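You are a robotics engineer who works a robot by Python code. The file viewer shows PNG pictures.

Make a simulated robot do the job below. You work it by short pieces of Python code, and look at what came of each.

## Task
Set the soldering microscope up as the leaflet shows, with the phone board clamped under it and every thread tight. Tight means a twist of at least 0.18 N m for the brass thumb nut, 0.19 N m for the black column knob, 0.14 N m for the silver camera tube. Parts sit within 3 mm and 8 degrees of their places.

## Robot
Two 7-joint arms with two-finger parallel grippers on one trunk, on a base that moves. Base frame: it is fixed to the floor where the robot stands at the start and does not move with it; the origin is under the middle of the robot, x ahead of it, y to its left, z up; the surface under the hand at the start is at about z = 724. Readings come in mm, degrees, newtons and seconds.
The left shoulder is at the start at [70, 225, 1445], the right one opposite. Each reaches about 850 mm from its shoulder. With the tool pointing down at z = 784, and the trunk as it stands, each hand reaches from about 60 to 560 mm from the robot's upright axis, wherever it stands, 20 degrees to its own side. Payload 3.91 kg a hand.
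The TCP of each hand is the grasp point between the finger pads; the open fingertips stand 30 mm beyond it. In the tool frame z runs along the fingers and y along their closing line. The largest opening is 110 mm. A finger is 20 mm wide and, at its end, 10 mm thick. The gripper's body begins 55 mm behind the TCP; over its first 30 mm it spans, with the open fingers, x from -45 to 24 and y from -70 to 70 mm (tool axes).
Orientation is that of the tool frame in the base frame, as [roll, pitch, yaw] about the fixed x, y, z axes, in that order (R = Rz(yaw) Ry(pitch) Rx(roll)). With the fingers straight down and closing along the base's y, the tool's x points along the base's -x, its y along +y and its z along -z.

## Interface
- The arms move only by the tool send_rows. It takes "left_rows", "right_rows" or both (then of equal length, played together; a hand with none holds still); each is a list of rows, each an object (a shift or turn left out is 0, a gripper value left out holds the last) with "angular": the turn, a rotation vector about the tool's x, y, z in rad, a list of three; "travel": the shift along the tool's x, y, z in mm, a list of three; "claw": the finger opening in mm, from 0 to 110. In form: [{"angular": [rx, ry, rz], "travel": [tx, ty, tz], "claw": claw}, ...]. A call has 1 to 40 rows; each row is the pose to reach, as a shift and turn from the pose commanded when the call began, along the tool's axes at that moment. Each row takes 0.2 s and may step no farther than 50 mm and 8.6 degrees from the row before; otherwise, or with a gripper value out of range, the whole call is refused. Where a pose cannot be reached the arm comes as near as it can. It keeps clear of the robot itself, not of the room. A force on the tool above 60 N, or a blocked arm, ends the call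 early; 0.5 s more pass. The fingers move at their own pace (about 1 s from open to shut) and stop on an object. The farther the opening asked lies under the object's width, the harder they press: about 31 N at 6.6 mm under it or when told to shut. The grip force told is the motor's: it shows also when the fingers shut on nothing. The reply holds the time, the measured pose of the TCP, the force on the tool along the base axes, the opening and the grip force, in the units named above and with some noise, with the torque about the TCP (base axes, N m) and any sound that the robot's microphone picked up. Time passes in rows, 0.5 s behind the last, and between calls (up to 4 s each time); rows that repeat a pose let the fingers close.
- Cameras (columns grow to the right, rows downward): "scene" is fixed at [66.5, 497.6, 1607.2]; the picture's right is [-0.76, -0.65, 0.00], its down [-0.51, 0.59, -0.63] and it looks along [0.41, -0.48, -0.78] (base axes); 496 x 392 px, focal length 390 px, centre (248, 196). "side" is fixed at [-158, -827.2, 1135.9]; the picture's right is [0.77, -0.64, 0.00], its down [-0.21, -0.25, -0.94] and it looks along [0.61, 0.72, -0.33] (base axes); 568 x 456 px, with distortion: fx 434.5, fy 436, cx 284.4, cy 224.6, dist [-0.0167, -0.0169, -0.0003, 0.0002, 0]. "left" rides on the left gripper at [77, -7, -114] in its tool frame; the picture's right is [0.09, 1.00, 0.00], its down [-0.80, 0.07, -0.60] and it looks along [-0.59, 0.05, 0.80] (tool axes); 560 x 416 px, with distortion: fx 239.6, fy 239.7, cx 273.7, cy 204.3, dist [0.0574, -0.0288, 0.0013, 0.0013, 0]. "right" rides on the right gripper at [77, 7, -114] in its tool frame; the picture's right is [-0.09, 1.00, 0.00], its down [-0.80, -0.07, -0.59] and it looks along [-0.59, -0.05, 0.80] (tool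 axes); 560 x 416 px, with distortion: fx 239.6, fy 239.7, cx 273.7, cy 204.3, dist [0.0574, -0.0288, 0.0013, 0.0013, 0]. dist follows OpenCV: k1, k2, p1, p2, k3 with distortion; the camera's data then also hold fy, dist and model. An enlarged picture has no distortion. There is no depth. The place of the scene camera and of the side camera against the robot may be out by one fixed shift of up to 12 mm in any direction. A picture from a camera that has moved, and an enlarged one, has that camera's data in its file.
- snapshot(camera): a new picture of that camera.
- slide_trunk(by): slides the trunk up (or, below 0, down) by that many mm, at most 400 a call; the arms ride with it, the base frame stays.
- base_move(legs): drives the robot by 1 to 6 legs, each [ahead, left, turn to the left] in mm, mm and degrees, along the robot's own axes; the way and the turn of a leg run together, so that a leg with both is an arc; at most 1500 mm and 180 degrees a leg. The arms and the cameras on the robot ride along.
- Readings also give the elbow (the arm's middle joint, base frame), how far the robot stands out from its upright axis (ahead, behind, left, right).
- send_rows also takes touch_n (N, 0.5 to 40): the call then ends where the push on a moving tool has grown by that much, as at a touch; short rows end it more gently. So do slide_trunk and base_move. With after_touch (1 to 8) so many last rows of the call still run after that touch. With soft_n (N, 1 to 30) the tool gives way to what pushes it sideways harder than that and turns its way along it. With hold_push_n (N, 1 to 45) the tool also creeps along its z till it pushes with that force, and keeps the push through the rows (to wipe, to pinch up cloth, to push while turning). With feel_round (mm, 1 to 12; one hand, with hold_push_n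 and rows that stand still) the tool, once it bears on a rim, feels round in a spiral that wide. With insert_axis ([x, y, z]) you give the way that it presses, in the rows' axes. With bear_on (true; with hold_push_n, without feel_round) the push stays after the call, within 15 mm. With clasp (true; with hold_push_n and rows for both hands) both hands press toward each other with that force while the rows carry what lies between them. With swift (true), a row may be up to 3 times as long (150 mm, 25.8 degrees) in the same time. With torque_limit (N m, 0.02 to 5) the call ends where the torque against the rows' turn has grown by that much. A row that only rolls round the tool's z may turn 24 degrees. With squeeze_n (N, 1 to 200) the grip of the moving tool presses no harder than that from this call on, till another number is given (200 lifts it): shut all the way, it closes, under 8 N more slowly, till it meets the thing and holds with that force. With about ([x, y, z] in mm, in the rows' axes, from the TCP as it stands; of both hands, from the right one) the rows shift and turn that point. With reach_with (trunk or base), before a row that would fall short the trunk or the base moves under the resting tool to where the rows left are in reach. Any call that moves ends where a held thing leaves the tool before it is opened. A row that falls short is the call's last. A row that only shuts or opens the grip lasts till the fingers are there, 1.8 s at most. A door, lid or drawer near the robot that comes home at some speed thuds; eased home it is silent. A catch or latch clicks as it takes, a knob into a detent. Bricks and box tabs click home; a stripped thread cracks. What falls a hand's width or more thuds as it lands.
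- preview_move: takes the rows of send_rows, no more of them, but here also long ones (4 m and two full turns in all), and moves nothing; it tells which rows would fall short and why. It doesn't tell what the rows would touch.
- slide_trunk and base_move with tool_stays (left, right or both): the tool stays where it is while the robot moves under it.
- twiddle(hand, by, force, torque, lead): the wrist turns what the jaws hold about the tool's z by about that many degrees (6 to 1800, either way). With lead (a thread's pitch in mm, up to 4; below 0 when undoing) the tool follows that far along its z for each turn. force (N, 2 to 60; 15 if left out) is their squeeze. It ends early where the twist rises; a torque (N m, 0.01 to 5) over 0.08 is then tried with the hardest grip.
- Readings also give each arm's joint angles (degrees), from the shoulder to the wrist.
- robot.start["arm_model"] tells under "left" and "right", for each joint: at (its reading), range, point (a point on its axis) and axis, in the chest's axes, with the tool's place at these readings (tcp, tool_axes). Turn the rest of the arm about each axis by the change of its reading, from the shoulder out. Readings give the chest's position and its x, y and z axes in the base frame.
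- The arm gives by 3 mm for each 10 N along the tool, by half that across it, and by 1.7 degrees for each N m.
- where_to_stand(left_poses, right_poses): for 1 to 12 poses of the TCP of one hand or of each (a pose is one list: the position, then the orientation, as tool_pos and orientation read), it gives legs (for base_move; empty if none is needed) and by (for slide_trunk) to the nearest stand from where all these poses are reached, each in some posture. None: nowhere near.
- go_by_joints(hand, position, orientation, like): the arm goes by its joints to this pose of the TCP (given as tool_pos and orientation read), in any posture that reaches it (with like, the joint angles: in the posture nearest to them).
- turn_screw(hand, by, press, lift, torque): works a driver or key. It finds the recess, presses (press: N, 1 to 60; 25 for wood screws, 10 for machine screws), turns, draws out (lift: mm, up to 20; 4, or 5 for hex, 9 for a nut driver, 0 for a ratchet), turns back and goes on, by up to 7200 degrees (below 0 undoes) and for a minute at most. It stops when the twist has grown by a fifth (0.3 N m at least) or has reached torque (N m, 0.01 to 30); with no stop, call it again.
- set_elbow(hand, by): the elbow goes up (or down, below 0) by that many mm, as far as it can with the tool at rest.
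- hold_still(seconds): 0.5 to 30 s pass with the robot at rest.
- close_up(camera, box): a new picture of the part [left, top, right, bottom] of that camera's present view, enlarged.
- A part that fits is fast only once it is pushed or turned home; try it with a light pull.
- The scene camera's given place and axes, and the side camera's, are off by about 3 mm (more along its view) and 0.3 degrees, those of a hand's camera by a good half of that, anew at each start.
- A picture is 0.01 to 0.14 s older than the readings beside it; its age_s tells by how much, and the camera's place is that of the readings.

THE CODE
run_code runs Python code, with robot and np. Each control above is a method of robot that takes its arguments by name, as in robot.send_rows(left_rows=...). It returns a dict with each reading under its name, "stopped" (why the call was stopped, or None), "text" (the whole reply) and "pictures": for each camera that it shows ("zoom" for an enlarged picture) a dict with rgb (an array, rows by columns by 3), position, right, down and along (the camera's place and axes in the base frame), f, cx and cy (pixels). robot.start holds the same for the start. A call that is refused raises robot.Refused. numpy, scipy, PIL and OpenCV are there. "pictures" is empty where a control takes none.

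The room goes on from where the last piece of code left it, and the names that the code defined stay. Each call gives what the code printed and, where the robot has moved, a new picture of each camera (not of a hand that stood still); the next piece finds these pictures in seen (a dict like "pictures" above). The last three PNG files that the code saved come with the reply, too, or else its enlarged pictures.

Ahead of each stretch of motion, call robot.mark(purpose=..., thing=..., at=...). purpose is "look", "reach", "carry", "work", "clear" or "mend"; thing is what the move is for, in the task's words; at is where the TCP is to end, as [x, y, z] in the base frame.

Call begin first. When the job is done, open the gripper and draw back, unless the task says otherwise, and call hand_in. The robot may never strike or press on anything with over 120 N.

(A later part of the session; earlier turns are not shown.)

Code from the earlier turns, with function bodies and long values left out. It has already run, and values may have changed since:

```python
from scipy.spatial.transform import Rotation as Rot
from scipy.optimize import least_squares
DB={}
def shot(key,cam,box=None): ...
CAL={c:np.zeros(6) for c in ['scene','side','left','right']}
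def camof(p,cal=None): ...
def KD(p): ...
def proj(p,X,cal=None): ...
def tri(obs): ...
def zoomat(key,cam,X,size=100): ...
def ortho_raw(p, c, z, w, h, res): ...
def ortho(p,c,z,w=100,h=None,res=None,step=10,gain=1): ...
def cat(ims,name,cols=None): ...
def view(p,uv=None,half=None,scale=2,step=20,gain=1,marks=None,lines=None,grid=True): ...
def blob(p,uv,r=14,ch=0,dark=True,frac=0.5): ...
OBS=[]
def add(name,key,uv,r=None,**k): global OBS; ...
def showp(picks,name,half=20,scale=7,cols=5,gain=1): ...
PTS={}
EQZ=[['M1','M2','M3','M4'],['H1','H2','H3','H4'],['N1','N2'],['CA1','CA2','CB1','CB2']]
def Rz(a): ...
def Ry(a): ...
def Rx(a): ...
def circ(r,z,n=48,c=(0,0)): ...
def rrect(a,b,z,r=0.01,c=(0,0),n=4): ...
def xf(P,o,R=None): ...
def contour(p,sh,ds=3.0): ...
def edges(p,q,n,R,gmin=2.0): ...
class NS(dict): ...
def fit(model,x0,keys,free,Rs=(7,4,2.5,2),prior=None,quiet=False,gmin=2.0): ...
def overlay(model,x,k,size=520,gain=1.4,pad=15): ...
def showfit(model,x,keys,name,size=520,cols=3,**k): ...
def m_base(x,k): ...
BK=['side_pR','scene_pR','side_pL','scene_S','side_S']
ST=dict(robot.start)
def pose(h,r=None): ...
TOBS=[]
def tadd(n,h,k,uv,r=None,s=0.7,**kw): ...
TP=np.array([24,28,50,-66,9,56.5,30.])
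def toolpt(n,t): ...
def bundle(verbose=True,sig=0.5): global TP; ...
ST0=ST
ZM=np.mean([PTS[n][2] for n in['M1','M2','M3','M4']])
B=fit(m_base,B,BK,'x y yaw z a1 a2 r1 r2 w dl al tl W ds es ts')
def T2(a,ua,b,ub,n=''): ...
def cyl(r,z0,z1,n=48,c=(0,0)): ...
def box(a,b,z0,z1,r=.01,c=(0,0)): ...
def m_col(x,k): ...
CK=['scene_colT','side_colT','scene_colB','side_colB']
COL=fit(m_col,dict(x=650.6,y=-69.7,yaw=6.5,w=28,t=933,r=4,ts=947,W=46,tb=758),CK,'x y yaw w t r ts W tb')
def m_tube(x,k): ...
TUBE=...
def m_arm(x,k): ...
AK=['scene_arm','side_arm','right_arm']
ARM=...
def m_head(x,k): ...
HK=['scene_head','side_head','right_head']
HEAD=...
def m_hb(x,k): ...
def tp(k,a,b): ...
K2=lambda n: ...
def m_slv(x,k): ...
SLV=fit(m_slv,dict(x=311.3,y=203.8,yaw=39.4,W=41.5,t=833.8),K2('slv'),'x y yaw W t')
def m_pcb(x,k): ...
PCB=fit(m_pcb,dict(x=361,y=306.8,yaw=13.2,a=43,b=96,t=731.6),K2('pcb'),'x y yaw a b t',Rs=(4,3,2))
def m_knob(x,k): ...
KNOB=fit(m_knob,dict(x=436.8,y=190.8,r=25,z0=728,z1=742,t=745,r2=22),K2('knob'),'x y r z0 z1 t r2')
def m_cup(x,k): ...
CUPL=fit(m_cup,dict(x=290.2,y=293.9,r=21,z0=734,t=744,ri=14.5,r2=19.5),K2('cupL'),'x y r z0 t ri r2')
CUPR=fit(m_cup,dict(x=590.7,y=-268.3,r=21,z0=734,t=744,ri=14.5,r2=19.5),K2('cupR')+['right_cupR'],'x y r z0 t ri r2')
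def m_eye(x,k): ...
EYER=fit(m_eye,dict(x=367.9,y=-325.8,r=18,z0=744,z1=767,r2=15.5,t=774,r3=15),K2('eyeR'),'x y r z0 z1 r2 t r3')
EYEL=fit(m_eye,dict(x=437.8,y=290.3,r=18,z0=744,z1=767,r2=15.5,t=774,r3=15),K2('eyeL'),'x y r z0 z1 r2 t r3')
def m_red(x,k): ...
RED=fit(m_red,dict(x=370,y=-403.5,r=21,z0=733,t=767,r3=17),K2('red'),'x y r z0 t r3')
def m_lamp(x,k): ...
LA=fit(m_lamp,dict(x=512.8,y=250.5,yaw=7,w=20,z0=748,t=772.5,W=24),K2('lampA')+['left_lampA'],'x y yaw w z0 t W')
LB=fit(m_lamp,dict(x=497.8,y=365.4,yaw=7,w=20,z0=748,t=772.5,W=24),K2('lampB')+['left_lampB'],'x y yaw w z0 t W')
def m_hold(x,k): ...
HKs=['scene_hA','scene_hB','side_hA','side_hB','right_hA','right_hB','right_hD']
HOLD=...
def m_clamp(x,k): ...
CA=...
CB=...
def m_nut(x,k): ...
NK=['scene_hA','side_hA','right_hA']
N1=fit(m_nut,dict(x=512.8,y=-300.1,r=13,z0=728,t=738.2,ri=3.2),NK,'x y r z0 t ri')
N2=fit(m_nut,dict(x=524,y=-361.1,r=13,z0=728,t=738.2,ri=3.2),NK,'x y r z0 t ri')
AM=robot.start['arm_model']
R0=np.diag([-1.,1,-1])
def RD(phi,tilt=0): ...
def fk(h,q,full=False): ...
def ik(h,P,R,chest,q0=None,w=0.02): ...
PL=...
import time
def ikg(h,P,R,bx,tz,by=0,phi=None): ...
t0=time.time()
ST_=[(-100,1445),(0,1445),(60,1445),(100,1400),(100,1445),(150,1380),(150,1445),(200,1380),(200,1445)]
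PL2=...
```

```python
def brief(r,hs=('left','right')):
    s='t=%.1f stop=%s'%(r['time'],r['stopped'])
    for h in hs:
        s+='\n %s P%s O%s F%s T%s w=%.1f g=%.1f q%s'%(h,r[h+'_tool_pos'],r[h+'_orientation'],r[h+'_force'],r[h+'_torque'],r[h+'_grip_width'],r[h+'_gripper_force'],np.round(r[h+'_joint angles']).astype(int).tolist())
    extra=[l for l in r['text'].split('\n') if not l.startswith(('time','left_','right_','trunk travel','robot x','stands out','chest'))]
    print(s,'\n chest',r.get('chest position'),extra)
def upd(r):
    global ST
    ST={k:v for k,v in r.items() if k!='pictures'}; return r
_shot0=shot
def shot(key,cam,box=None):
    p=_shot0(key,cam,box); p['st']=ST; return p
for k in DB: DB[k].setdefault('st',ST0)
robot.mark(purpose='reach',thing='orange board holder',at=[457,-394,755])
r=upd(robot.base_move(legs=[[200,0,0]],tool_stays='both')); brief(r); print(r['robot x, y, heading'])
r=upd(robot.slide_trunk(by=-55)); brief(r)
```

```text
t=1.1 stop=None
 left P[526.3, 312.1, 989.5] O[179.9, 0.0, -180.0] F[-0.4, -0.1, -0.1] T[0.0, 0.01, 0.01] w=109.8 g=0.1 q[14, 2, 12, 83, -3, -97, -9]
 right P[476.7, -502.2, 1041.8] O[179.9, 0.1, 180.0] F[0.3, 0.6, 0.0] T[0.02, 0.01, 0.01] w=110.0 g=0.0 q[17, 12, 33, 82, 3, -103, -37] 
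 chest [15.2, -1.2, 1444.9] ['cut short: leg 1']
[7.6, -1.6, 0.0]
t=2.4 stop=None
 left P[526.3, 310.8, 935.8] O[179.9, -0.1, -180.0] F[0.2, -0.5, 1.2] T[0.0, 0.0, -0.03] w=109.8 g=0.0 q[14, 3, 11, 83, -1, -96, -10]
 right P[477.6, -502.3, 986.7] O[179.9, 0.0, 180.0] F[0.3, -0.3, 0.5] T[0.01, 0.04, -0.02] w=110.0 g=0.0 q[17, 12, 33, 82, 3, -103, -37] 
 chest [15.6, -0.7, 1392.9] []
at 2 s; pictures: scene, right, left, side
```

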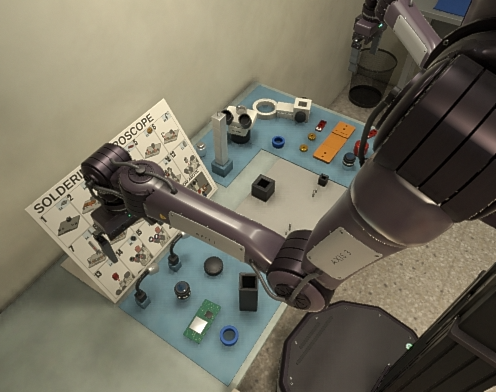

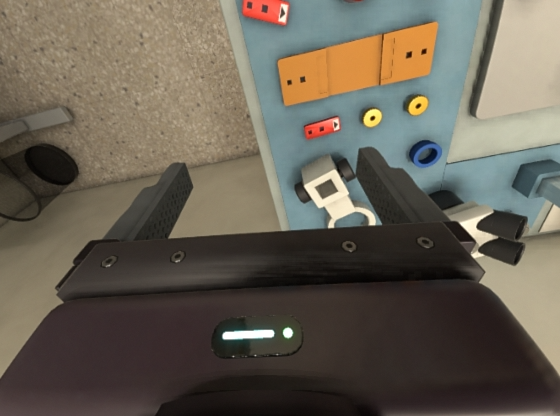

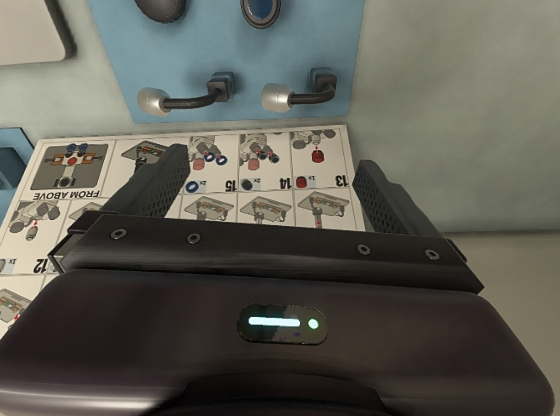

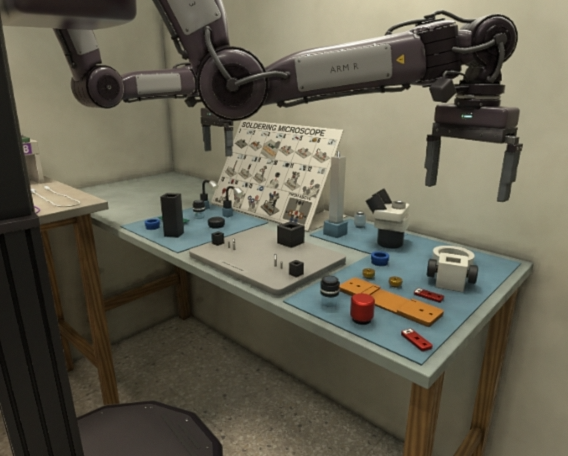

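```python
def R6(v): return Rz(v[3])@Ry(-v[4])@Rx(v[5])@R0
PHI={'left':0.,'right':0.}
def cur(h):
    P,R=pose(h); a=Rot.from_matrix(R@R0).as_euler('ZYX',degrees=True)
    phi=PHI[h]+(a[0]-PHI[h]+180)%360-180
    return np.r_[P,phi,-a[1],a[2]]
def V(P,phi,tilt=0,roll=0): return np.r_[np.array(P,float),phi,tilt,roll]
def prof(D,A,v,w):
    n=max(D/v,A/w); ra=min(2.5,max(1.,np.sqrt(n*1.5))); n=max(n,ra); T=n+ra
    def s(t):
        t=np.clip(t,0,T); F=lambda u:np.where(u<0,0,np.where(u<ra,u/2-ra/(2*np.pi)*np.sin(np.pi*u/ra),u-ra/2))
        return (F(t)-F(t-n))/n
    return T,s
def plan(h,segs,claw=None,start=None):
    # segs: (pose6, overlap with previous in rows, speed mm/row); claw: [(row or fraction, mm)]
    p0=cur(h) if start is None else np.array(start,float); S=[];t=0;p=p0
    for sg in segs:
        q=np.array(sg[0],float);ov=sg[1] if len(sg)>1 else 0;v=sg[2] if len(sg)>2 else 42
        d=q-p;T,s=prof(np.linalg.norm(d[:3]),np.linalg.norm(d[3:]),v,7.8*min(1,v/25))
        t0=max(t-ov,0);S.append((t0,s,d));t=max(t,t0+T);p=q
    k=1.
    while True:
        N=int(np.ceil(t*k-1e-6));ts=np.linspace(0,t,N+1)
        X=p0+sum(s(ts-t0)[:,None]*d for t0,s,d in S)
        dp=np.linalg.norm(np.diff(X[:,:3],axis=0),axis=1).max();da=np.linalg.norm(np.diff(X[:,3:],axis=0),axis=1).max()
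        if dp<=49 and da<=8.4: break
        k*=1.04
    W=[None]*N
    for f,w in (claw or []):
        W[min(N-1,int(f*N) if isinstance(f,float) else f%N)]=w
    return dict(h=h,X=X,W=W)
def torows(tr,n=None):
    X=tr['X'];P0=X[0,:3];Rb=R6(X[0]);rows=[];prev=np.zeros(3)
    for x,w in zip(X[1:],tr['W']):
        a=Rot.from_matrix(Rb.T@R6(x)).as_rotvec();th=np.linalg.norm(a)
        if th>2 and a@prev<0: a=a*(1-2*np.pi/th)
        prev=a; row=dict(travel=[round(float(u),3) for u in Rb.T@(x[:3]-P0)],angular=[round(float(u),5) for u in a])
        if w is not None: row['claw']=float(w)
        rows.append(row)
    while n and len(rows)<n: rows.append({k:v for k,v in rows[-1].items() if k!='claw'})
    return rows
def delay(tr,n): return dict(h=tr['h'],X=np.r_[np.repeat(tr['X'][:1],n,0),tr['X']],W=[None]*n+tr['W'])
def hold(tr,n,w=None): return dict(h=tr['h'],X=np.r_[tr['X'],np.repeat(tr['X'][-1:],n,0)],W=tr['W']+[w]+[None]*(n-1))
def run(*trs,**kw):
    n=max(len(t['W']) for t in trs); assert n<=40,n
    r=upd(robot.send_rows(**{t['h']+'_rows':torows(t,n) for t in trs},**kw))
    for t in trs:
        i=np.argmin(np.linalg.norm(t['X'][::-1,:3]-r[t['h']+'_tool_pos'],axis=1)); PHI[t['h']]=t['X'][::-1][i,3]; PHI[t['h']]=cur(t['h'])[3]
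    brief(r,[t['h'] for t in trs])
    for t in trs: print(' err',t['h'],cur(t['h'])-t['X'][-1])
    return r
def prev(*trs):
    n=max(len(t['W']) for t in trs); print(n,'rows:',robot.preview_move(**{t['h']+'_rows':torows(t,n) for t in trs})['text'])
# obstacles: name -> (x,y,yaw,a,b,z0,z1,corner radius)
def BP(u,v,z=0): return xf([u,v,z],[B.x,B.y,0],B.yaw)
def ob(x,a,b,z0,z1,r=0,c=(0,0)):
    P=xf([c[0],c[1],0],[x['x'],x['y'],0],x.get('yaw',0)); return (P[0],P[1],x.get('yaw',0),a,b,z0,z1,r)
def oc(x,r,z1,z0=700): return ob(x,2*r,2*r,z0,z1,r)
OB=dict(table=(500,0,7,900,1300,600,ZM,0),base=ob(B,240,290,700,B.z,10,(40,0)),sock=ob(B,50,50,700,B.ts,3,(125,0)),sockL=ob(B,23.3,23.3,700,B.tl,2,(0,128.5)),sockR=ob(B,23.3,23.3,700,B.tl,2,(0,-128.5)),
 studL=ob(B,6,6,700,766,3,(0,68.3)),studR=ob(B,6,6,700,766,3,(0,-68.3)),pinL=ob(B,5,5,700,755,2.5,(0,86.3)),pinR=ob(B,5,5,700,755,2.5,(0,-86.3)),
 holder=ob(HOLD,58,196,700,733,3),clA=ob(CA,22,54,700,730.2),clB=ob(CB,22,54,700,730.2),n1=oc(N1,13,738.3),n2=oc(N2,13,738.3),eyeR=oc(EYER,18,774.5),eyeL=oc(EYEL,18,774.5),red=oc(RED,21,766),cupR=oc(CUPR,20.6,744),cupL=oc(CUPL,20.6,744),
 knob=oc(KNOB,24,745),slv=ob(SLV,41.5,41.5,700,834,2),pcb=ob(PCB,44,96,700,734),col=ob(COL,28,28,700,947),colstand=ob(COL,48,48,700,758),tube=oc(TUBE,16,770),
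 head=ob(HEAD,76,94,700,836,5),headE=ob(HEAD,45,96,800,860,5,(-43,0)),armB=ob(ARM,54,96,700,779.3,2),armR=ob(ARM,150,90,700,757,30,(96,0)),
 lampA=ob(LA,20,20,700,773),lampAn=ob(LA,10,50,773,830,5,(0,-20)),lampAh=ob(LA,28,32,795,830,10,(0,-50)),standA=ob(LA,24,24,700,750),lampB=ob(LB,20,20,700,773),lampBn=ob(LB,10,50,773,830,5,(0,-20)),lampBh=ob(LB,28,32,795,830,10,(0,-50)),standB=ob(LB,24,24,700,750))
def sdf(o,X):
    q=(X-[o[0],o[1],0])@Rz(o[2]); d=np.abs(q[:,:2])-[o[3]/2-o[7],o[4]/2-o[7]]
    dxy=np.linalg.norm(np.maximum(d,0),axis=1)+np.minimum(d.max(1),0)-o[7]; dz=np.maximum(o[5]-X[:,2],X[:,2]-o[6])
    return np.hypot(np.maximum(dxy,0),np.maximum(dz,0))+np.minimum(np.maximum(dxy,dz),0)
LFu=(PTS['L1']-PTS['L2'])/np.linalg.norm(PTS['L1']-PTS['L2']); LFv=PTS['A13']-PTS['L1']; LFv-=LFu*(LFv@LFu); LFv/=np.linalg.norm(LFv)
def sdf_leaf(X):
    q=X-PTS['L2'];a=q@LFu;b=q@LFv;c=q@np.cross(LFu,LFv)
    return np.sqrt(np.maximum(np.maximum(-10-a,a-410),0)**2+np.maximum(np.maximum(-12-b,b-300),0)**2+c**2)
def gbox(x0,x1,y0,y1,z0,z1,d=5):
    g=[np.linspace(a,b,max(2,int(np.ceil(abs(b-a)/d))+1)) for a,b in((x0,x1),(y0,y1),(z0,z1))];P=np.stack(np.meshgrid(*g,indexing='ij'),-1);m=np.ones(P.shape[:3],bool);m[1:-1,1:-1,1:-1]=False
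    return P[m]
BODY=np.r_[gbox(-45,24,-70,70,-110,-55,8),gbox(-45,45,-45,45,-230,-110,15),gbox(45,100,-28,28,-140,-98,10)]
def handpts(w): return np.concatenate([BODY]+[np.r_[gbox(-10,10,s*(w/2+1),s*(w/2+11.4),5,30),gbox(-11,11,s*(w/2+1),s*(w/2+17),-55,5)] for s in(1,-1)])
def clear(tr,skip=(),held=None,w0=None,lim=12):
    X=tr['X'];w=ST[tr['h']+'_grip_width'] if w0 is None else w0;best={};tgt=w
    for i in range(1,len(X)):
        if tr['W'][i-1] is not None: tgt=tr['W'][i-1]
        if i>3 or tgt>w: w+=np.clip(tgt-w,-18,18)
        for f in(.5,1):
            x=X[i-1]*(1-f)+X[i]*f; R=R6(x)
            for tag,pts in[('',handpts(w))]+([('held:',held)] if held is not None else []):
                Q=xf(pts,x[:3],R)
                for n,o in list(OB.items())+[('leaflet',None)]:
                    if n in skip: continue
                    d=(sdf(o,Q) if o else sdf_leaf(Q)).min()
                    if d<best.get(tag+n,(lim,))[0]: best[tag+n]=(round(float(d),1),i)
    print('clear',tr['h'],len(X)-1,'rows',best)
print(np.degrees(np.arcsin(LFv[2])))
tR=plan('right',[(V([457,-394.5,850],96.3),)],claw=[(2,76)])
tL=plan('left',[(V([361,307,900],-77.3),)],claw=[(2,62)])
clear(tR);clear(tL);prev(tL,tR)
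```

```text
60.29891642802026
clear right 15 rows {}
clear left 13 rows {}
15 rows: every row is in reach
at 2 s; pictures: scene, side
```

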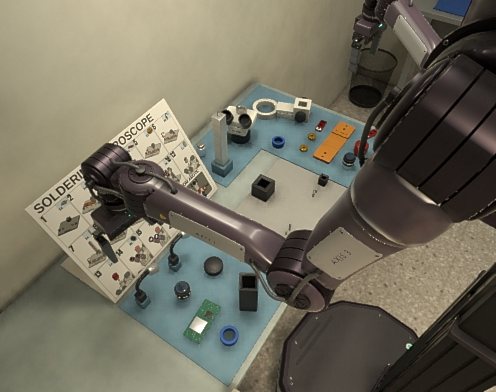

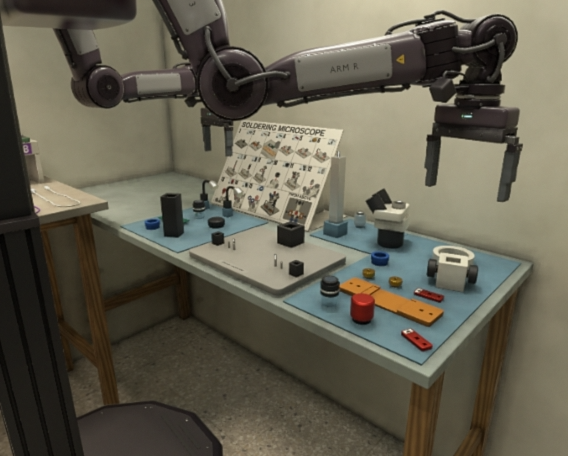

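```python
robot.mark(purpose='reach',thing='orange board holder',at=[457,-394.5,755])
run(tR)
r=upd(robot.base_move(legs=[[190,0,0]],tool_stays='both')); brief(r); print(r['robot x, y, heading'])
```

```text
t=6.4 stop=None
 right P[456.0, -395.3, 850.7] O[179.7, 0.0, -83.9] F[-0.9, -1.0, -0.2] T[0.0, 0.03, 0.01] w=75.9 g=0.0 q[6, 8, 27, 76, -37, -83, -87] 
 chest [15.3, -0.8, 1390.1] ["right joints allow a turn about the tool's z of: [360.0, -160.0]"]
 err right [-1.  -0.8  0.7 -0.2 -0.   0.3]
t=8.0 stop=stopped in leg 1: the robot was blocked (arm near the robot's body); the commanded pose is now the measured one
 left P[527.4, 312.2, 933.7] O[179.9, -0.1, -180.0] F[0.8, 0.1, -0.3] T[-0.01, -0.03, 0.04] w=109.8 g=0.0 q[14, 3, 11, 83, -1, -97, -10]
 right P[456.1, -395.5, 850.7] O[179.7, 0.0, -83.9] F[0.5, 0.3, 0.0] T[-0.01, 0.0, 0.02] w=75.9 g=0.2 q[6, 8, 27, 76, -37, -83, -87] 
 chest [15.4, -0.9, 1390.1] ['stops so far: 1', "stopped in leg 1: the robot was blocked (arm near the robot's body); the commanded pose is now the measured one"]
[7.7, -1.6, 0.0]
at 8 s; pictures: scene, right, side
```

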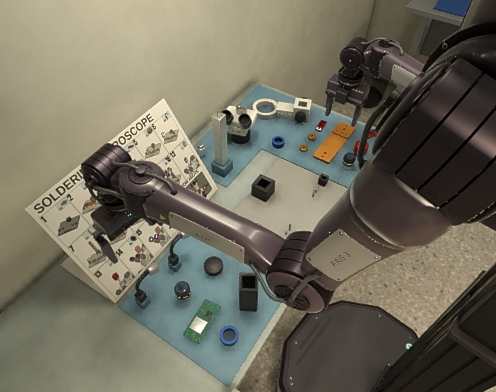

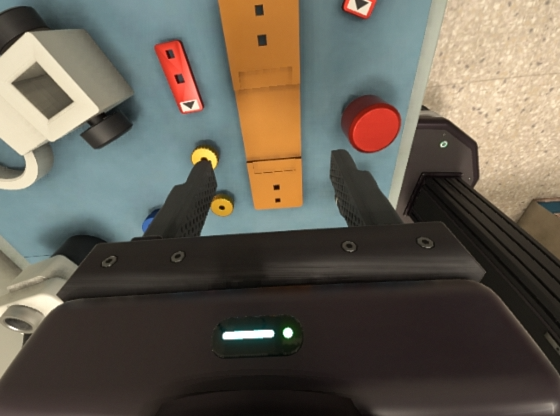

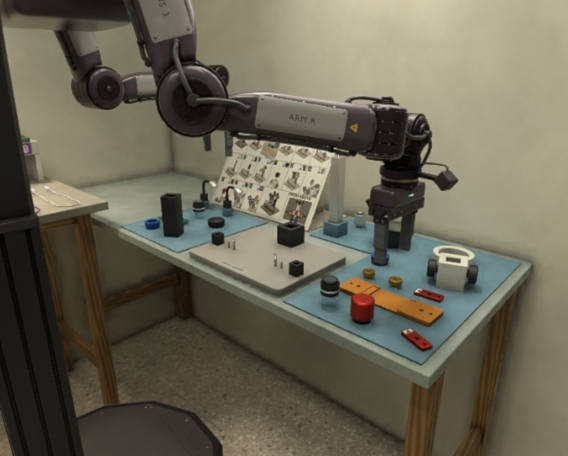

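```python
CNT=[0]
def Z(cam,X,size=100,key=None):
    CNT[0]+=1; key=key or '%s_%d'%(cam,CNT[0]); zoomat(key,cam,np.array(X,float),size); return key
def addholes(cam,names,size=60):
    pk=[]
    for n in names:
        f=shot('_f',cam); uv=proj(f,PTS[n])
        if not(8<uv[0]<552 and 8<uv[1]<235): print('out',n); continue
        k=Z(cam,PTS[n],size); p=DB[k]; uv=proj(p,PTS[n]); s=np.linalg.norm(proj(p,PTS[n]+[1,0,0])-uv); s=max(s,np.linalg.norm(proj(p,PTS[n]+[0,1,0])-uv))
        q=add(n,k,uv,int(s*6.5)); pk.append((n,k,q)); print(n,(q-uv)/s,end=' ')
    return pk
pk=addholes('right',['H1','H2','H3','H4','CA1','CA2','N2'])
showp(pk,'a.png',50,2.5,4)
P,R=pose('right'); k1=Z('side',P+R@[24,0,-20],170); k2=Z('scene',P+R@[0,0,-20],170)
ims=[]
for k in(k1,k2):
    p=DB[k];L=[];w=ST['right_grip_width']/2+1.4
    for s in(1,-1): L.append(proj(p,xf([[9.8,s*w,-20],[9.8,s*w,30],[-9.8,s*w,30],[-9.8,s*w,-20]],P,R)))
    ims.append(view(p,scale=1.5,step=50,gain=1.6,lines=L,marks=[proj(p,xf(toolpt(n,TP),P,R)) for n in['So+','Si+','Si-','So-']]))
cat(ims,'b.png')
showp([(n,k1,proj(DB[k1],xf(toolpt(n,TP),P,R))) for n in['So+','Si+','Si-','So-']],'c.png',12,11,gain=1.8)
```

```text
H1 [-2.71  1.18] H2 [-2.69  1.18] H3 [-2.31  1.17] H4 [-2.17  1.15] CA1 [-2.34  1.32] no blob [278.48 206.16]
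CA2 [0. 0.] N2 [-1.43  2.86]
at 8 s; pictures: a.png, b.png, c.png
```

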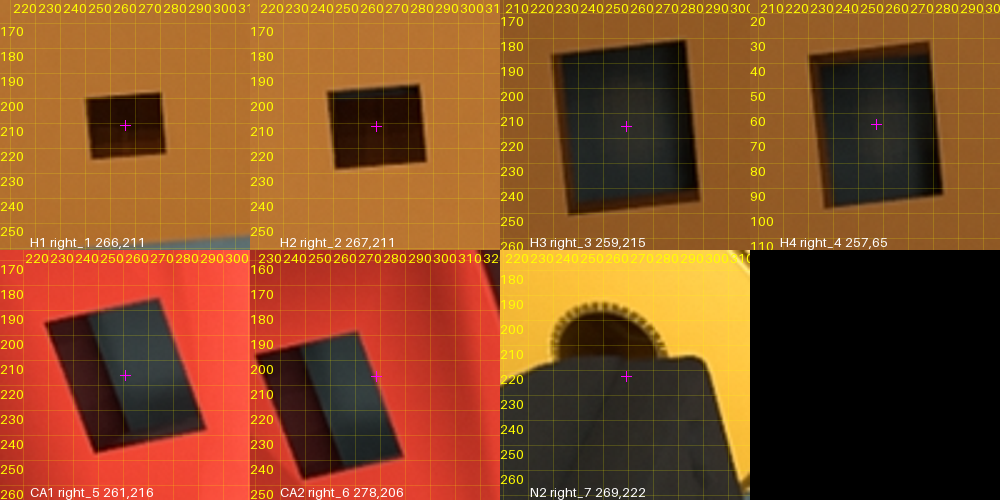

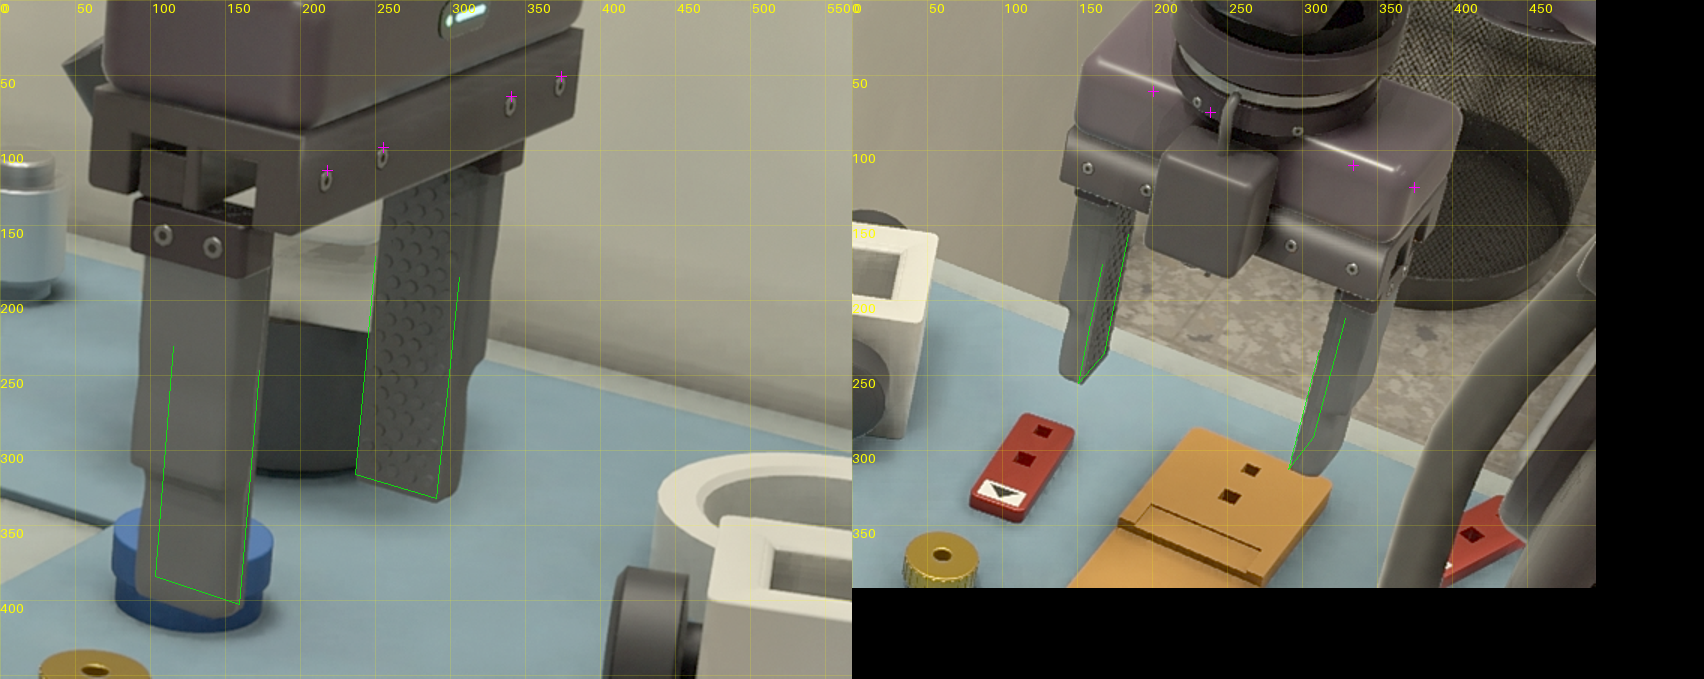

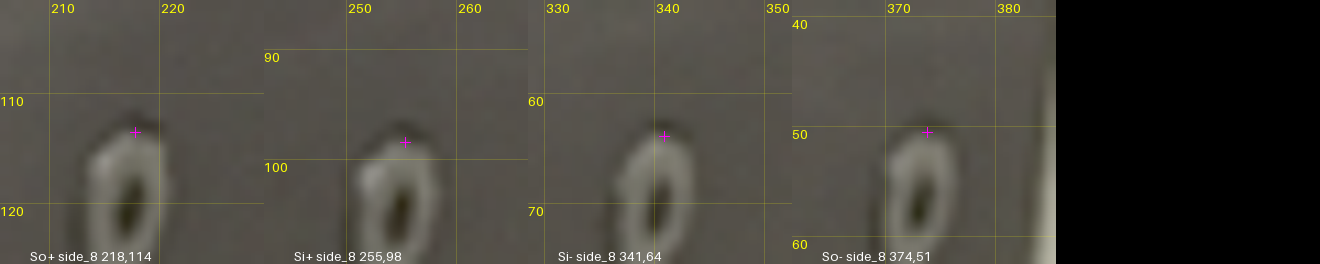

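```python
OBS=[o for o in OBS if not(o[1] in('right_6','right_7'))]
add('CA2','right_6',(259,217),60)
for n,uv in [('So+',(217.3,120.3)),('Si+',(254.9,104.9)),('Si-',(340.5,70.5)),('So-',(373.4,56.9))]: tadd(n,'right',k1,uv,None,.6)
_tp=toolpt
def toolpt(n,t):
    if n[0]=='B': q=_tp('S'+n[1:],t); return [-q[0],q[1],q[2]]
    return _tp(n,t)
pk=[]
for n,uv in [('Bo-',(157,112)),('Bi-',(196,126)),('Bi+',(293,163)),('Bo+',(333,179))]: pk.append((n,k2,tadd(n,'right',k2,uv,3,.6,ch=None)))
bundle()
showp(pk,'a.png',12,11,gain=1.8)
for h in('left','right'):
    P,R=pose(h,ST0);C,Rc=camof(DB[h+'0']);print(R.T@(C-P))
print(np.linalg.norm(PTS['H1']-PTS['H4']))
```

```text
scene [-6.95 -1.43 -7.14] [ 0.06 -0.11  0.01]
side [-4.88 -3.78 -4.44] [ 0.13 -0.15 -0.15]
left [ 0.33  1.94 -2.4 ] [-0.14  0.01 -0.17]
right [ 0.04 -0.23  2.03] [-0.14  0.28 -0.08]
shift [-5.44 -2.21 -5.58] cost 59.01844720087755 143 TP [ 24.53  25.25  46.01 -65.83   9.79  56.52  30.09]
('left', 0.0) [ 0.24 -0.09  0.29  0.19 -0.39  0.9 ]
('right', 0.0) [ 0.26  0.33  0.17  0.1  -0.71  0.56]
('right', 8.0) [-0.93 -0.21 -0.74 -0.69  2.1  -0.56]
A13 [570.11 371.97 753.75] [0.45 0.39 0.69] [0.1, 0.1, 1.8]
CA1 [ 536.46 -432.46  731.3 ] [0.4  0.27 0.64] [0.0, 0.2, 2.0, 10.0]
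CA2 [ 540.07 -450.04  731.29] [0.4  0.28 0.64] [0.1, 0.5, 2.2, 10.7]
CB1 [ 387.98 -504.94  731.23] [0.4  0.29 0.64] [0.5, 0.1, 3.0]
CB2 [ 383.19 -522.31  731.23] [0.41 0.3  0.64] [0.5, 0.1, 3.1]
H1 [ 448.26 -308.06  734.23] [0.38 0.26 0.62] [0.3, 0.3, 2.4, 7.1]
H2 [ 450.26 -326.    734.22] [0.38 0.26 0.62] [0.3, 0.3, 2.4, 7.3]
H3 [ 465.5  -461.3   734.23] [0.39 0.27 0.63] [0.5, 0.2, 3.4, 10.5]
H4 [ 467.51 -479.17  734.22] [0.39 0.28 0.63] [0.5, 0.2, 3.5, 10.9]
L1 [553.39 403.   732.43] [0.46 0.42 0.7 ] [0.3, 0.2, 1.3]
L2 [611.2    4.61 732.15] [0.46 0.39 0.65] [0.0, 1.9]
M1 [538.   411.4  724.06] [0.46 0.43 0.64] [0.1, 1.3]
M2 [575.25 128.26 723.93] [0.42 0.32 0.63] [0.2, 0.6, 2.2]
M3 [595.7  -25.28 724.06] [0.44 0.39 0.62] [0.5, 2.3, 1.6]
M4 [ 620.77 -218.9   724.14] [0.44 0.31 0.62] [1.8, 1.0, 1.1]
N1 [ 513.71 -299.46  739.22] [0.39 0.27 0.62] [0.1, 0.1, 2.0]
N2 [ 524.87 -360.38  739.2 ] [0.4  0.27 0.62] [0.1, 0.0, 2.1]
[('So-', 'right_s1', 0.7), ('Si-', 'right_s1', 0.5), ('Si+', 'right_s2', 0.4), ('So+', 'right_s2', 1.1), ('So-', 'left_s1', 0.3), ('Si-', 'left_s1', 0.4), ('Si+', 'left_s2', 0.4), ('So+', 'left_s2', 0.4), ('Pn+', 'right_f1', 2.5), ('Pf+', 'right_f1', 2.1), ('Pn-', 'right_f2', 2.1), ('Pf-', 'right_f2', 0.9), ('Pn+', 'left_f1', 1.0), ('Pf+', 'left_f1', 2.0), ('Pn-', 'left_f2', 1.1), ('Pf-', 'left_f2', 1.3), ('So+', 'side_sR', 1.3), ('Si+', 'side_sR', 1.1), ('Si-', 'side_sR', 1.0), ('So-', 'side_sR', 1.2), ('So+', 'side_fL', 0.8), ('Si+', 'side_fL', 1.0), ('Si-', 'side_fL', 1.4), ('So-', 'side_fL', 1.4), ('So+', 'scene_fL', 0.9), ('Si+', 'scene_fL', 1.1), ('So+', 'scene_fR', 0.5), ('Si+', 'scene_fR', 0.4), ('Si-', 'scene_fR', 0.7), ('So-', 'scene_fR', 1.0), ('So+', 'side_8', 4.1), ('Si+', 'side_8', 3.9), ('Si-', 'side_8', 4.2), ('So-', 'side_8', 4.0), ('Bo-',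 'scene_9', 1.2), ('Bi-', 'scene_9', 1.4), ('Bi+', 'scene_9', 1.2), ('Bo+', 'scene_9', 1.4)]
[  75.99   -6.46 -116.26]
[  77.18    7.84 -114.53]
172.18577179340502
at 8 s; pictures: a.png
```

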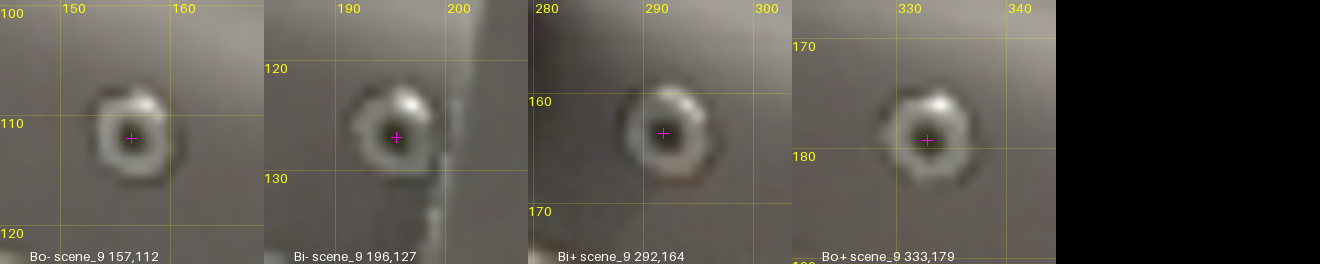

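```python
Z0={c:np.zeros(6) for c in CAL}
CIT={}
for h in('left','right'):
    P,R=pose(h,ST0);C,Rc=camof(DB[h+'0'],Z0);CIT[h]=(R.T@(C-P),R.T@Rc)
def toolfrom(p):
    C,Rc=camof(p,Z0);c,rc=CIT[p['cam']];R=Rc@rc.T;return C-R@c,R
for p in [dict(seen['right'],cam='right') if 'right' in seen else DB['right_1'],DB['right_1'],DB['right_6'],shot('_f','right'),shot('_f','left')]:
    P,R=toolfrom(p);print(p['cam'],P,Rot.from_matrix(R).as_euler('xyz',degrees=True))
print(ST['right_tool_pos'],ST['right_orientation'],ST['left_tool_pos'],ST['left_orientation'])
```

```text
right [ 458.48 -394.12  849.39] [179.72   0.02 -83.83]
right [ 458.48 -394.12  849.39] [179.72   0.02 -83.83]
right [ 458.48 -394.12  849.39] [179.72   0.02 -83.83]
right [ 458.48 -394.12  849.39] [179.72   0.02 -83.83]
left [525.82 312.44 934.38] [179.87  -0.04 179.98]
[456.1, -395.5, 850.7] [179.7, 0.0, -83.9] [527.4, 312.2, 933.7] [179.9, -0.1, -180.0]
at 8 s; pictures: none, as the robot has not moved
```

```python
P,R=pose('left'); k3=Z('side',P+R@[24,0,-20],170); k4=Z('scene',P+R@[24,0,-40],170)
pk=[(n,k,proj(DB[k],xf(toolpt(n,TP),P,R))) for k in(k3,k4) for n in['So+','Si+','Si-','So-']]
for n in['L1','A13','M1','M2','L2','M3']:
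    k=Z('left',PTS[n],80); pk.append((n,k,proj(DB[k],PTS[n])))
showp(pk,'a.png',16,9,gain=1.5)
print(r['text'])
for c in('left','right'):
    p=r['pictures'].get(c)
    if p: print(c,toolfrom(dict(p,cam=c))[0])
print(list(r['pictures']))
```

```text
time: 8.0
left_tool_pos: [527.4, 312.2, 933.7]
left_orientation: [179.9, -0.1, -180.0]
left_force: [0.8, 0.1, -0.3]
left_torque: [-0.01, -0.03, 0.04]
left_grip_width: 109.8
left_gripper_force: 0.0
left_joint angles: [13.6, 2.6, 11.1, 83.0, -1.4, -96.8, -10.1]
left_elbow: [169.0, 241.0, 1103.8]
right_tool_pos: [456.1, -395.5, 850.7]
right_orientation: [179.7, 0.0, -83.9]
right_force: [0.5, 0.3, 0.0]
right_torque: [-0.01, 0.0, 0.02]
right_grip_width: 75.9
right_gripper_force: 0.2
right_joint angles: [6.3, 7.8, 26.6, 75.5, -37.0, -83.3, -86.6]
right_elbow: [128.8, -274.4, 1094.4]
trunk travel left (down, up): [-885.0, 55.0]
robot x, y, heading: [7.7, -1.6, 0.0]
stands out: [561.0, 265.0, 382.0, 497.0]
chest position: [15.4, -0.9, 1390.1]
chest axes: [[1.0, 0.0, -0.0034], [0.0, 1.0, 0.0004], [0.0034, -0.0004, 1.0]]
stops so far: 1
stopped in leg 1: the robot was blocked (arm near the robot's body); the commanded pose is now the measured one
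[]
at 8 s; pictures: a.png
```

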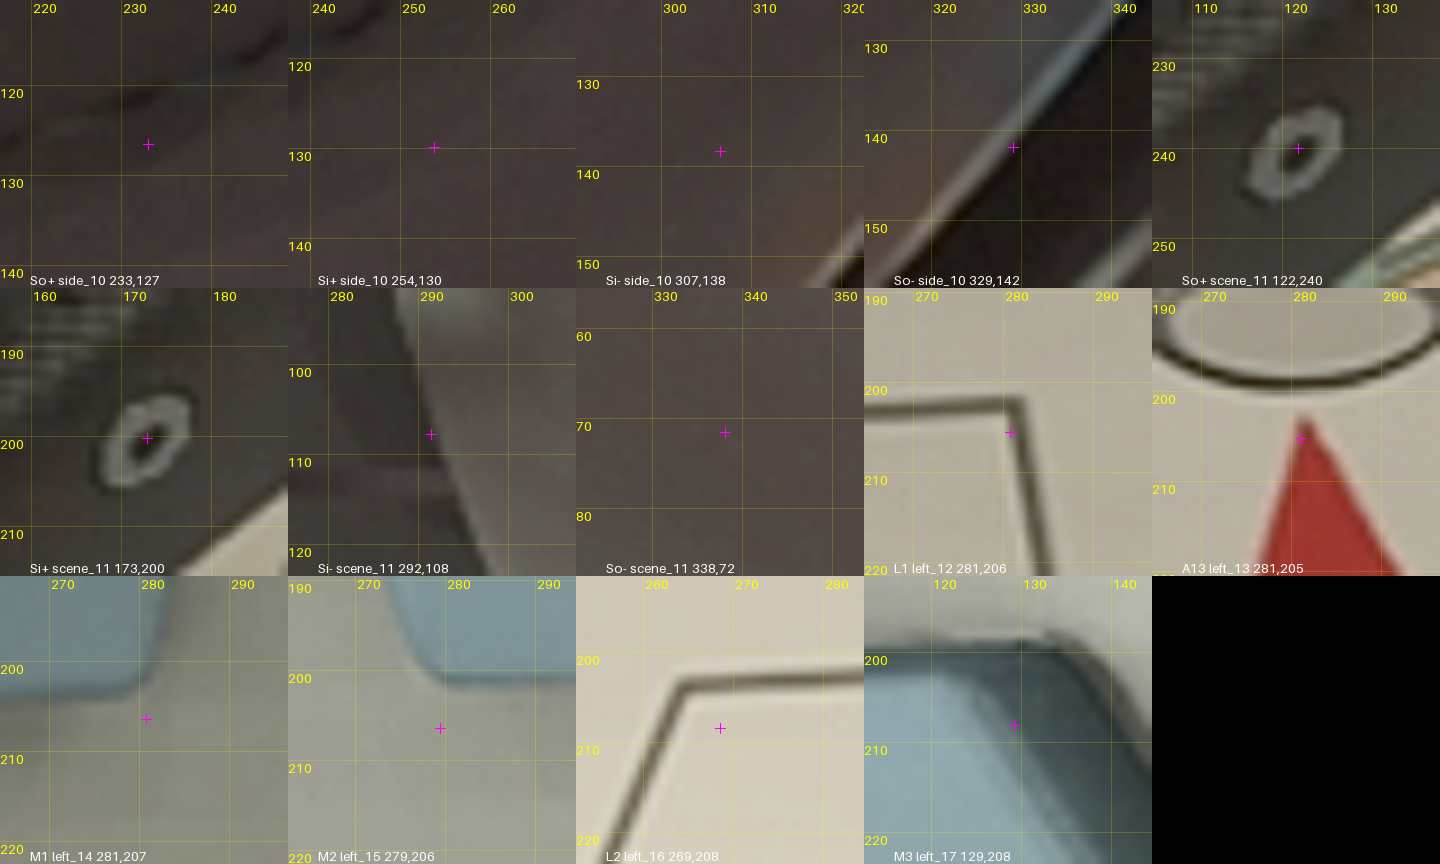

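```python
for n,k,uv in [('L1','left_12',(281.8,202.3)),('A13','left_13',(281.4,201.8)),('M1','left_14',(281.7,203)),('M2','left_15',(277.6,201.5)),('L2','left_16',(264.3,203.6)),('M3','left_17',(124,202.3))]: add(n,k,uv)
tadd('So+','left',k4,(121.5,240.4),None,.6);tadd('Si+','left',k4,(172.6,200.6),None,.6)
def usereading(p):
    if p['cam'] in('left','right') and 'given' not in p:
        p['given']=toolfrom(p);P,R=pose(p['cam'],p['st']);c,rc=CIT[p['cam']];Rc=R@rc
        p['position']=P+R@c;p['right'],p['down'],p['along']=Rc.T
for k,p in DB.items(): usereading(p)
import inspect
SIGE=np.array([1.5,1.5,1.5,1.5,1.5,1.5])
def bundle(verbose=False,sig=0.5):
    global TP,EE
    names=sorted({o[0] for o in OBS}); names=[n for n in names if sum(o[0]==n for o in OBS)>1]
    cams=['scene','side','left','right']
    X0=np.array([PTS[n] if n in PTS else tri([(DB[k],uv) for m,k,uv in OBS if m==n])[0] for n in names])
    Rf={c:camof(DB[c+'0'],Z0)[1] for c in cams}
    mom=sorted({(h,DB[k]['st']['time']) for n,h,k,q,s in TOBS if DB[k]['cam'] in('scene','side')}|{(DB[k]['cam'],DB[k]['st']['time']) for n,k,uv in OBS if DB[k]['cam'] in('left','right')})
    nm=len(mom)
    def unpack(x):
        cal={c:np.r_[x[6*i:6*i+3],x[6*i+3:6*i+6]/1000] for i,c in enumerate(cams)}
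        return cal,x[24:27],x[27:34],x[34:34+6*nm].reshape(-1,6),x[34+6*nm:].reshape(-1,3)
    oo=[(names.index(n),DB[k],uv) for n,k,uv in OBS if n in names]
    def res(x):
        cal,sh,tp,E,X=unpack(x); r=[]
        for i,p,uv in oo:
            Y=X[i]
            if p['cam'] in('left','right'):
                st=p['st']; e=E[mom.index((p['cam'],st['time']))]; P=np.array(st[p['cam']+'_tool_pos']); Y=Y-e[:3]-np.cross(e[3:]/1000,Y-P)
            r+=list((proj(p,Y,cal)-uv)/(sig if p['cam'] in('scene','side') else sig*1.5))
        for n,h,k,q,s in TOBS:
            p=DB[k];P,R=pose(h,p['st']);Y=P+R@toolpt(n,tp)
            if p['cam']!=h: e=E[mom.index((h,p['st']['time']))]; Y=Y+e[:3]+np.cross(e[3:]/1000,Y-P)
            r+=list((proj(p,Y,cal)-q)/s)
        for c in cams:
            if c in('scene','side'):
                r+=list((cal[c][:3]-Rf[c].T@sh)/np.array([2,2,4.])); r+=list(cal[c][3:]/np.radians(.2))
            else:
                r+=list(cal[c][:3]/2.); r+=list(cal[c][3:]/np.radians(.15))
        r+=list(sh/7)+[(tp[6]-30)/.2]+list((E/SIGE).ravel())
        P=dict(zip(names,X))
        for grp in EQZ:
            g=[P[n][2] for n in grp if n in P]; r+=list((np.array(g)-np.mean(g))/0.15)
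        return np.array(r)
    x0=np.r_[np.concatenate([np.r_[CAL[c][:3],CAL[c][3:]*1000] for c in cams]),0,0,0,TP,np.zeros(6*nm),X0.ravel()]
    s=least_squares(res,x0,loss='soft_l1',f_scale=2,ftol=1e-5)
    cal,sh,TP,E,X=unpack(s.x); CAL.update(cal); PTS.update(zip(names,X)); EE=dict(zip(mom,E))
    sd=np.sqrt(np.diag(np.linalg.inv(s.jac.T@s.jac)))
    for c in cams: print(c,Rf[c]@cal[c][:3] if c in('scene','side') else cal[c][:3],np.degrees(cal[c][3:]))
    print('shift',sh,'cost',s.cost,len(s.fun)-len(s.x),'TP',TP)
    for i,(m,e) in enumerate(zip(mom,E)):
        g=[p['given'][0]-p['st'][m[0]+'_tool_pos'] for p in DB.values() if p['cam']==m[0] and p['st']['time']==m[1]]
        print(m,e,'sd',sd[34+6*i:37+6*i],'given-reading',g[0] if g else None)
    print({n:np.round(PTS[n],2).tolist() for n in['H1','H4','M2']})
    for h in('left','right'):
        P,R=pose(h,ST0);C,Rc=camof(DB[h+'0']);print(R.T@(C-P))
    return s
s=bundle()
```

```text
scene [-3.13 -0.65 -7.84] [-0.01  0.07  0.  ]
side [-6.22 -2.84 -4.87] [ 0.09 -0.05 -0.09]
left [ 0.34  2.11 -0.93] [ 0.   -0.04 -0.14]
right [ 0.33 -0.16  3.56] [-0.08  0.13 -0.09]
shift [-4.   -0.42 -6.02] cost 14.054387826177924 159 TP [ 23.68  25.23  45.97 -64.66   9.69  55.99  29.99]
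('left', 0.0) [ 0.6  -0.35  0.44 -0.31 -0.68  0.02] sd [0.84 0.98 0.81] given-reading [-0.  0.  0.]
('left', 8.0) [-0.01  0.    0.55 -0.07  0.39 -0.04] sd [0.84 0.98 0.82] given-reading [-1.58  0.24  0.68]
('right', 0.0) [-0.51  0.55  0.39  1.2   0.72  0.52] sd [0.86 1.05 0.83] given-reading [0. 0. 0.]
('right', 8.0) [ 0.1  -0.18 -1.22  1.13  0.02  0.13] sd [0.84 0.94 0.83] given-reading [ 2.38  1.38 -1.31]
{'H1': [447.72, -308.31, 733.29], 'H4': [466.6, -479.61, 733.27], 'M2': [575.46, 127.68, 722.72]}
[  74.99   -6.36 -115.18]
[  76.19    8.05 -113.34]
at 8 s; pictures: none, as the robot has not moved
```

```python
def bake(p,e):
    if 'raw' not in p: p['raw']=[np.array(p[k]) for k in('position','right','down','along')]
    P=np.array(p['st'][p['cam']+'_tool_pos']);Q=Rot.from_rotvec(np.array(e[3:])/1000).as_matrix();r=p['raw']
    p['position']=P+e[:3]+Q@(r[0]-P);p['right'],p['down'],p['along']=Q@r[1],Q@r[2],Q@r[3];p['E']=np.array(e)
for p in DB.values():
    if p['cam'] in('left','right') and (p['cam'],p['st']['time']) in EE: bake(p,EE[(p['cam'],p['st']['time'])])
def shot(key,cam,box=None):
    p=_shot0(key,cam,box); p['st']=ST; usereading(p); return p
ZM=np.mean([PTS[n][2] for n in['M1','M2','M3','M4']]); print('ZM',ZM)
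def refit(m,x,keys,free): return fit(m,x,keys,free,Rs=(5,3,2))
B=refit(m_base,B,BK,'x y yaw z a1 a2 r1 r2 w dl al tl W ds es ts')
HOLD=refit(m_hold,HOLD,HKs,'x y yaw a b t a1 a2 ra rb zc')
CA=refit(m_clamp,CA,['scene_hB','side_hB','right_hB'],'x y yaw t');CB=refit(m_clamp,CB,['scene_hC','side_hC','right_hC'],'x y yaw t')
N1=refit(m_nut,N1,NK,'x y z0 t');N2=refit(m_nut,N2,NK,'x y z0 t')
COL=refit(m_col,COL,CK,'x y yaw t ts');TUBE=refit(m_tube,TUBE,K2('tube'),'x y z0 z1 t');ARM=refit(m_arm,ARM,AK,'x y yaw t tr L kz bt');HEAD=refit(m_head,HEAD,HK,'x y yaw pt px ex ey ez tilt')
SLV=refit(m_slv,SLV,K2('slv'),'x y yaw t');PCB=refit(m_pcb,PCB,K2('pcb'),'x y yaw t');KNOB=refit(m_knob,KNOB,K2('knob'),'x y z0 z1')
CUPL=refit(m_cup,CUPL,K2('cupL'),'x y z0 t');CUPR=refit(m_cup,CUPR,K2('cupR'),'x y z0 t');EYER=refit(m_eye,EYER,K2('eyeR'),'x y z0 z1 t');EYEL=refit(m_eye,EYEL,K2('eyeL'),'x y z0 z1 t');RED=refit(m_red,RED,K2('red'),'x y z0 t')
LA=refit(m_lamp,LA,K2('lampA')+['left_lampA'],'x y yaw z0 t');LB=refit(m_lamp,LB,K2('lampB')+['left_lampB'],'x y yaw z0 t')
def tpose(h,st=None,e=None):
    st=st or ST;P,R=pose(h,st);e=EE.get((h,st['time']),np.zeros(6)) if e is None else np.array(e,float)
    return P+e[:3],Rot.from_rotvec(e[3:]/1000).as_matrix()@R
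ims=[]
for k,sg,uv in[('side_8',-1,(262,327)),('side_fR',1,(100,298))]:
    p=DB[k];P,R=tpose('right',p['st']);w=p['st']['right_grip_width']/2+1.0
    L=[proj(p,xf([[9.7,sg*w,10],[9.7,sg*w,30],[-9.7,sg*w,30],[-9.7,sg*w,10]],P,R))]
    ims.append(view(p,uv,45,8,10,1.6,lines=L))
cat(ims,'a.png')
```

```text
ZM 722.8327247362479
x=367.90(0.04) y=-85.21(0.06) yaw=7.33(0.02) z=737.49(0.03) a1=68.20(0.04) a2=86.25(0.06) r1=2.92(0.02) r2=2.38(0.03) w=23.27(0.04) dl=0.02(0.04) al=128.38(0.06) tl=763.59(0.04) W=49.83(0.04) ds=125.18(0.05) es=-0.04(0.05) ts=782.46(0.04) | n 1299 med 0.13
x=457.16(0.01) y=-393.93(0.01) yaw=6.30(0.01) a=57.99(0.02) b=196.18(0.03) t=733.10(0.02) a1=68.18(0.02) a2=86.23(0.03) ra=45.06(0.05) rb=97.09(0.03) zc=728.23(0.02) | n 2491 med 0.16
x=535.97(0.02) y=-432.84(0.02) yaw=11.53(0.07) t=730.18(0.03) | n 516 med 0.15
x=387.26(0.01) y=-505.11(0.02) yaw=-15.53(0.04) t=730.30(0.03) | n 570 med 0.15
x=513.14(0.05) y=-300.11(0.05) z0=727.96(0.09) t=738.43(0.07) | n 291 med 0.40
x=524.16(0.05) y=-360.99(0.04) z0=727.96(0.08) t=738.33(0.06) | n 280 med 0.39
x=651.56(0.02) y=-69.53(0.02) yaw=7.84(0.20) t=933.21(0.06) ts=946.79(0.16) | n 961 med 0.16
x=745.50(0.06) y=-73.99(0.05) z0=732.26(0.08) z1=762.49(0.09) t=769.57(0.12) | n 328 med 0.26
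x=616.84(0.03) y=-430.13(0.02) yaw=27.97(0.01) t=779.19(0.03) tr=744.93(0.04) L=125.27(0.06) kz=753.17(0.04) bt=756.38(0.04) | n 2619 med 0.25
x=703.36(0.04) y=-211.57(0.06) yaw=-66.74(0.03) pt=835.40(0.04) px=13.15(0.09) ex=-48.02(0.07) ey=29.03(0.03) ez=848.77(0.02) tilt=35.97(0.06) | n 1378 med 0.23
x=312.26(0.03) y=203.79(0.06) yaw=39.36(0.15) t=833.74(0.06) | n 460 med 0.26
x=362.40(0.04) y=306.77(0.04) yaw=12.65(0.05) t=731.76(0.11) | n 296 med 0.10
x=437.16(0.08) y=192.07(0.07) z0=728.71(0.26) z1=743.90(0.14) | n 219 med 0.40
x=291.29(0.03) y=294.22(0.03) z0=733.52(0.08) t=743.87(0.05) | n 397 med 0.16
x=591.04(0.06) y=-267.77(0.05) z0=732.85(0.06) t=743.13(0.04) | n 368 med 0.20
x=368.09(0.04) y=-325.75(0.04) z0=745.54(0.05) z1=767.26(0.05) t=774.08(0.05) | n 415 med 0.19
x=439.00(0.04) y=291.89(0.04) z0=745.80(0.08) z1=767.60(0.08) t=774.43(0.12) | n 393 med 0.33
x=370.52(0.05) y=-403.09(0.04) z0=732.99(0.05) t=765.62(0.07) | n 346 med 0.26
x=514.02(0.04) y=251.10(0.03) yaw=7.46(0.28) z0=750.37(0.13) t=773.78(0.20) | n 399 med 0.38
x=499.52(0.04) y=365.14(0.03) yaw=6.95(0.28) z0=749.32(0.12) t=772.40(0.11) | n 387 med 0.52
at 8 s; pictures: a.png
```

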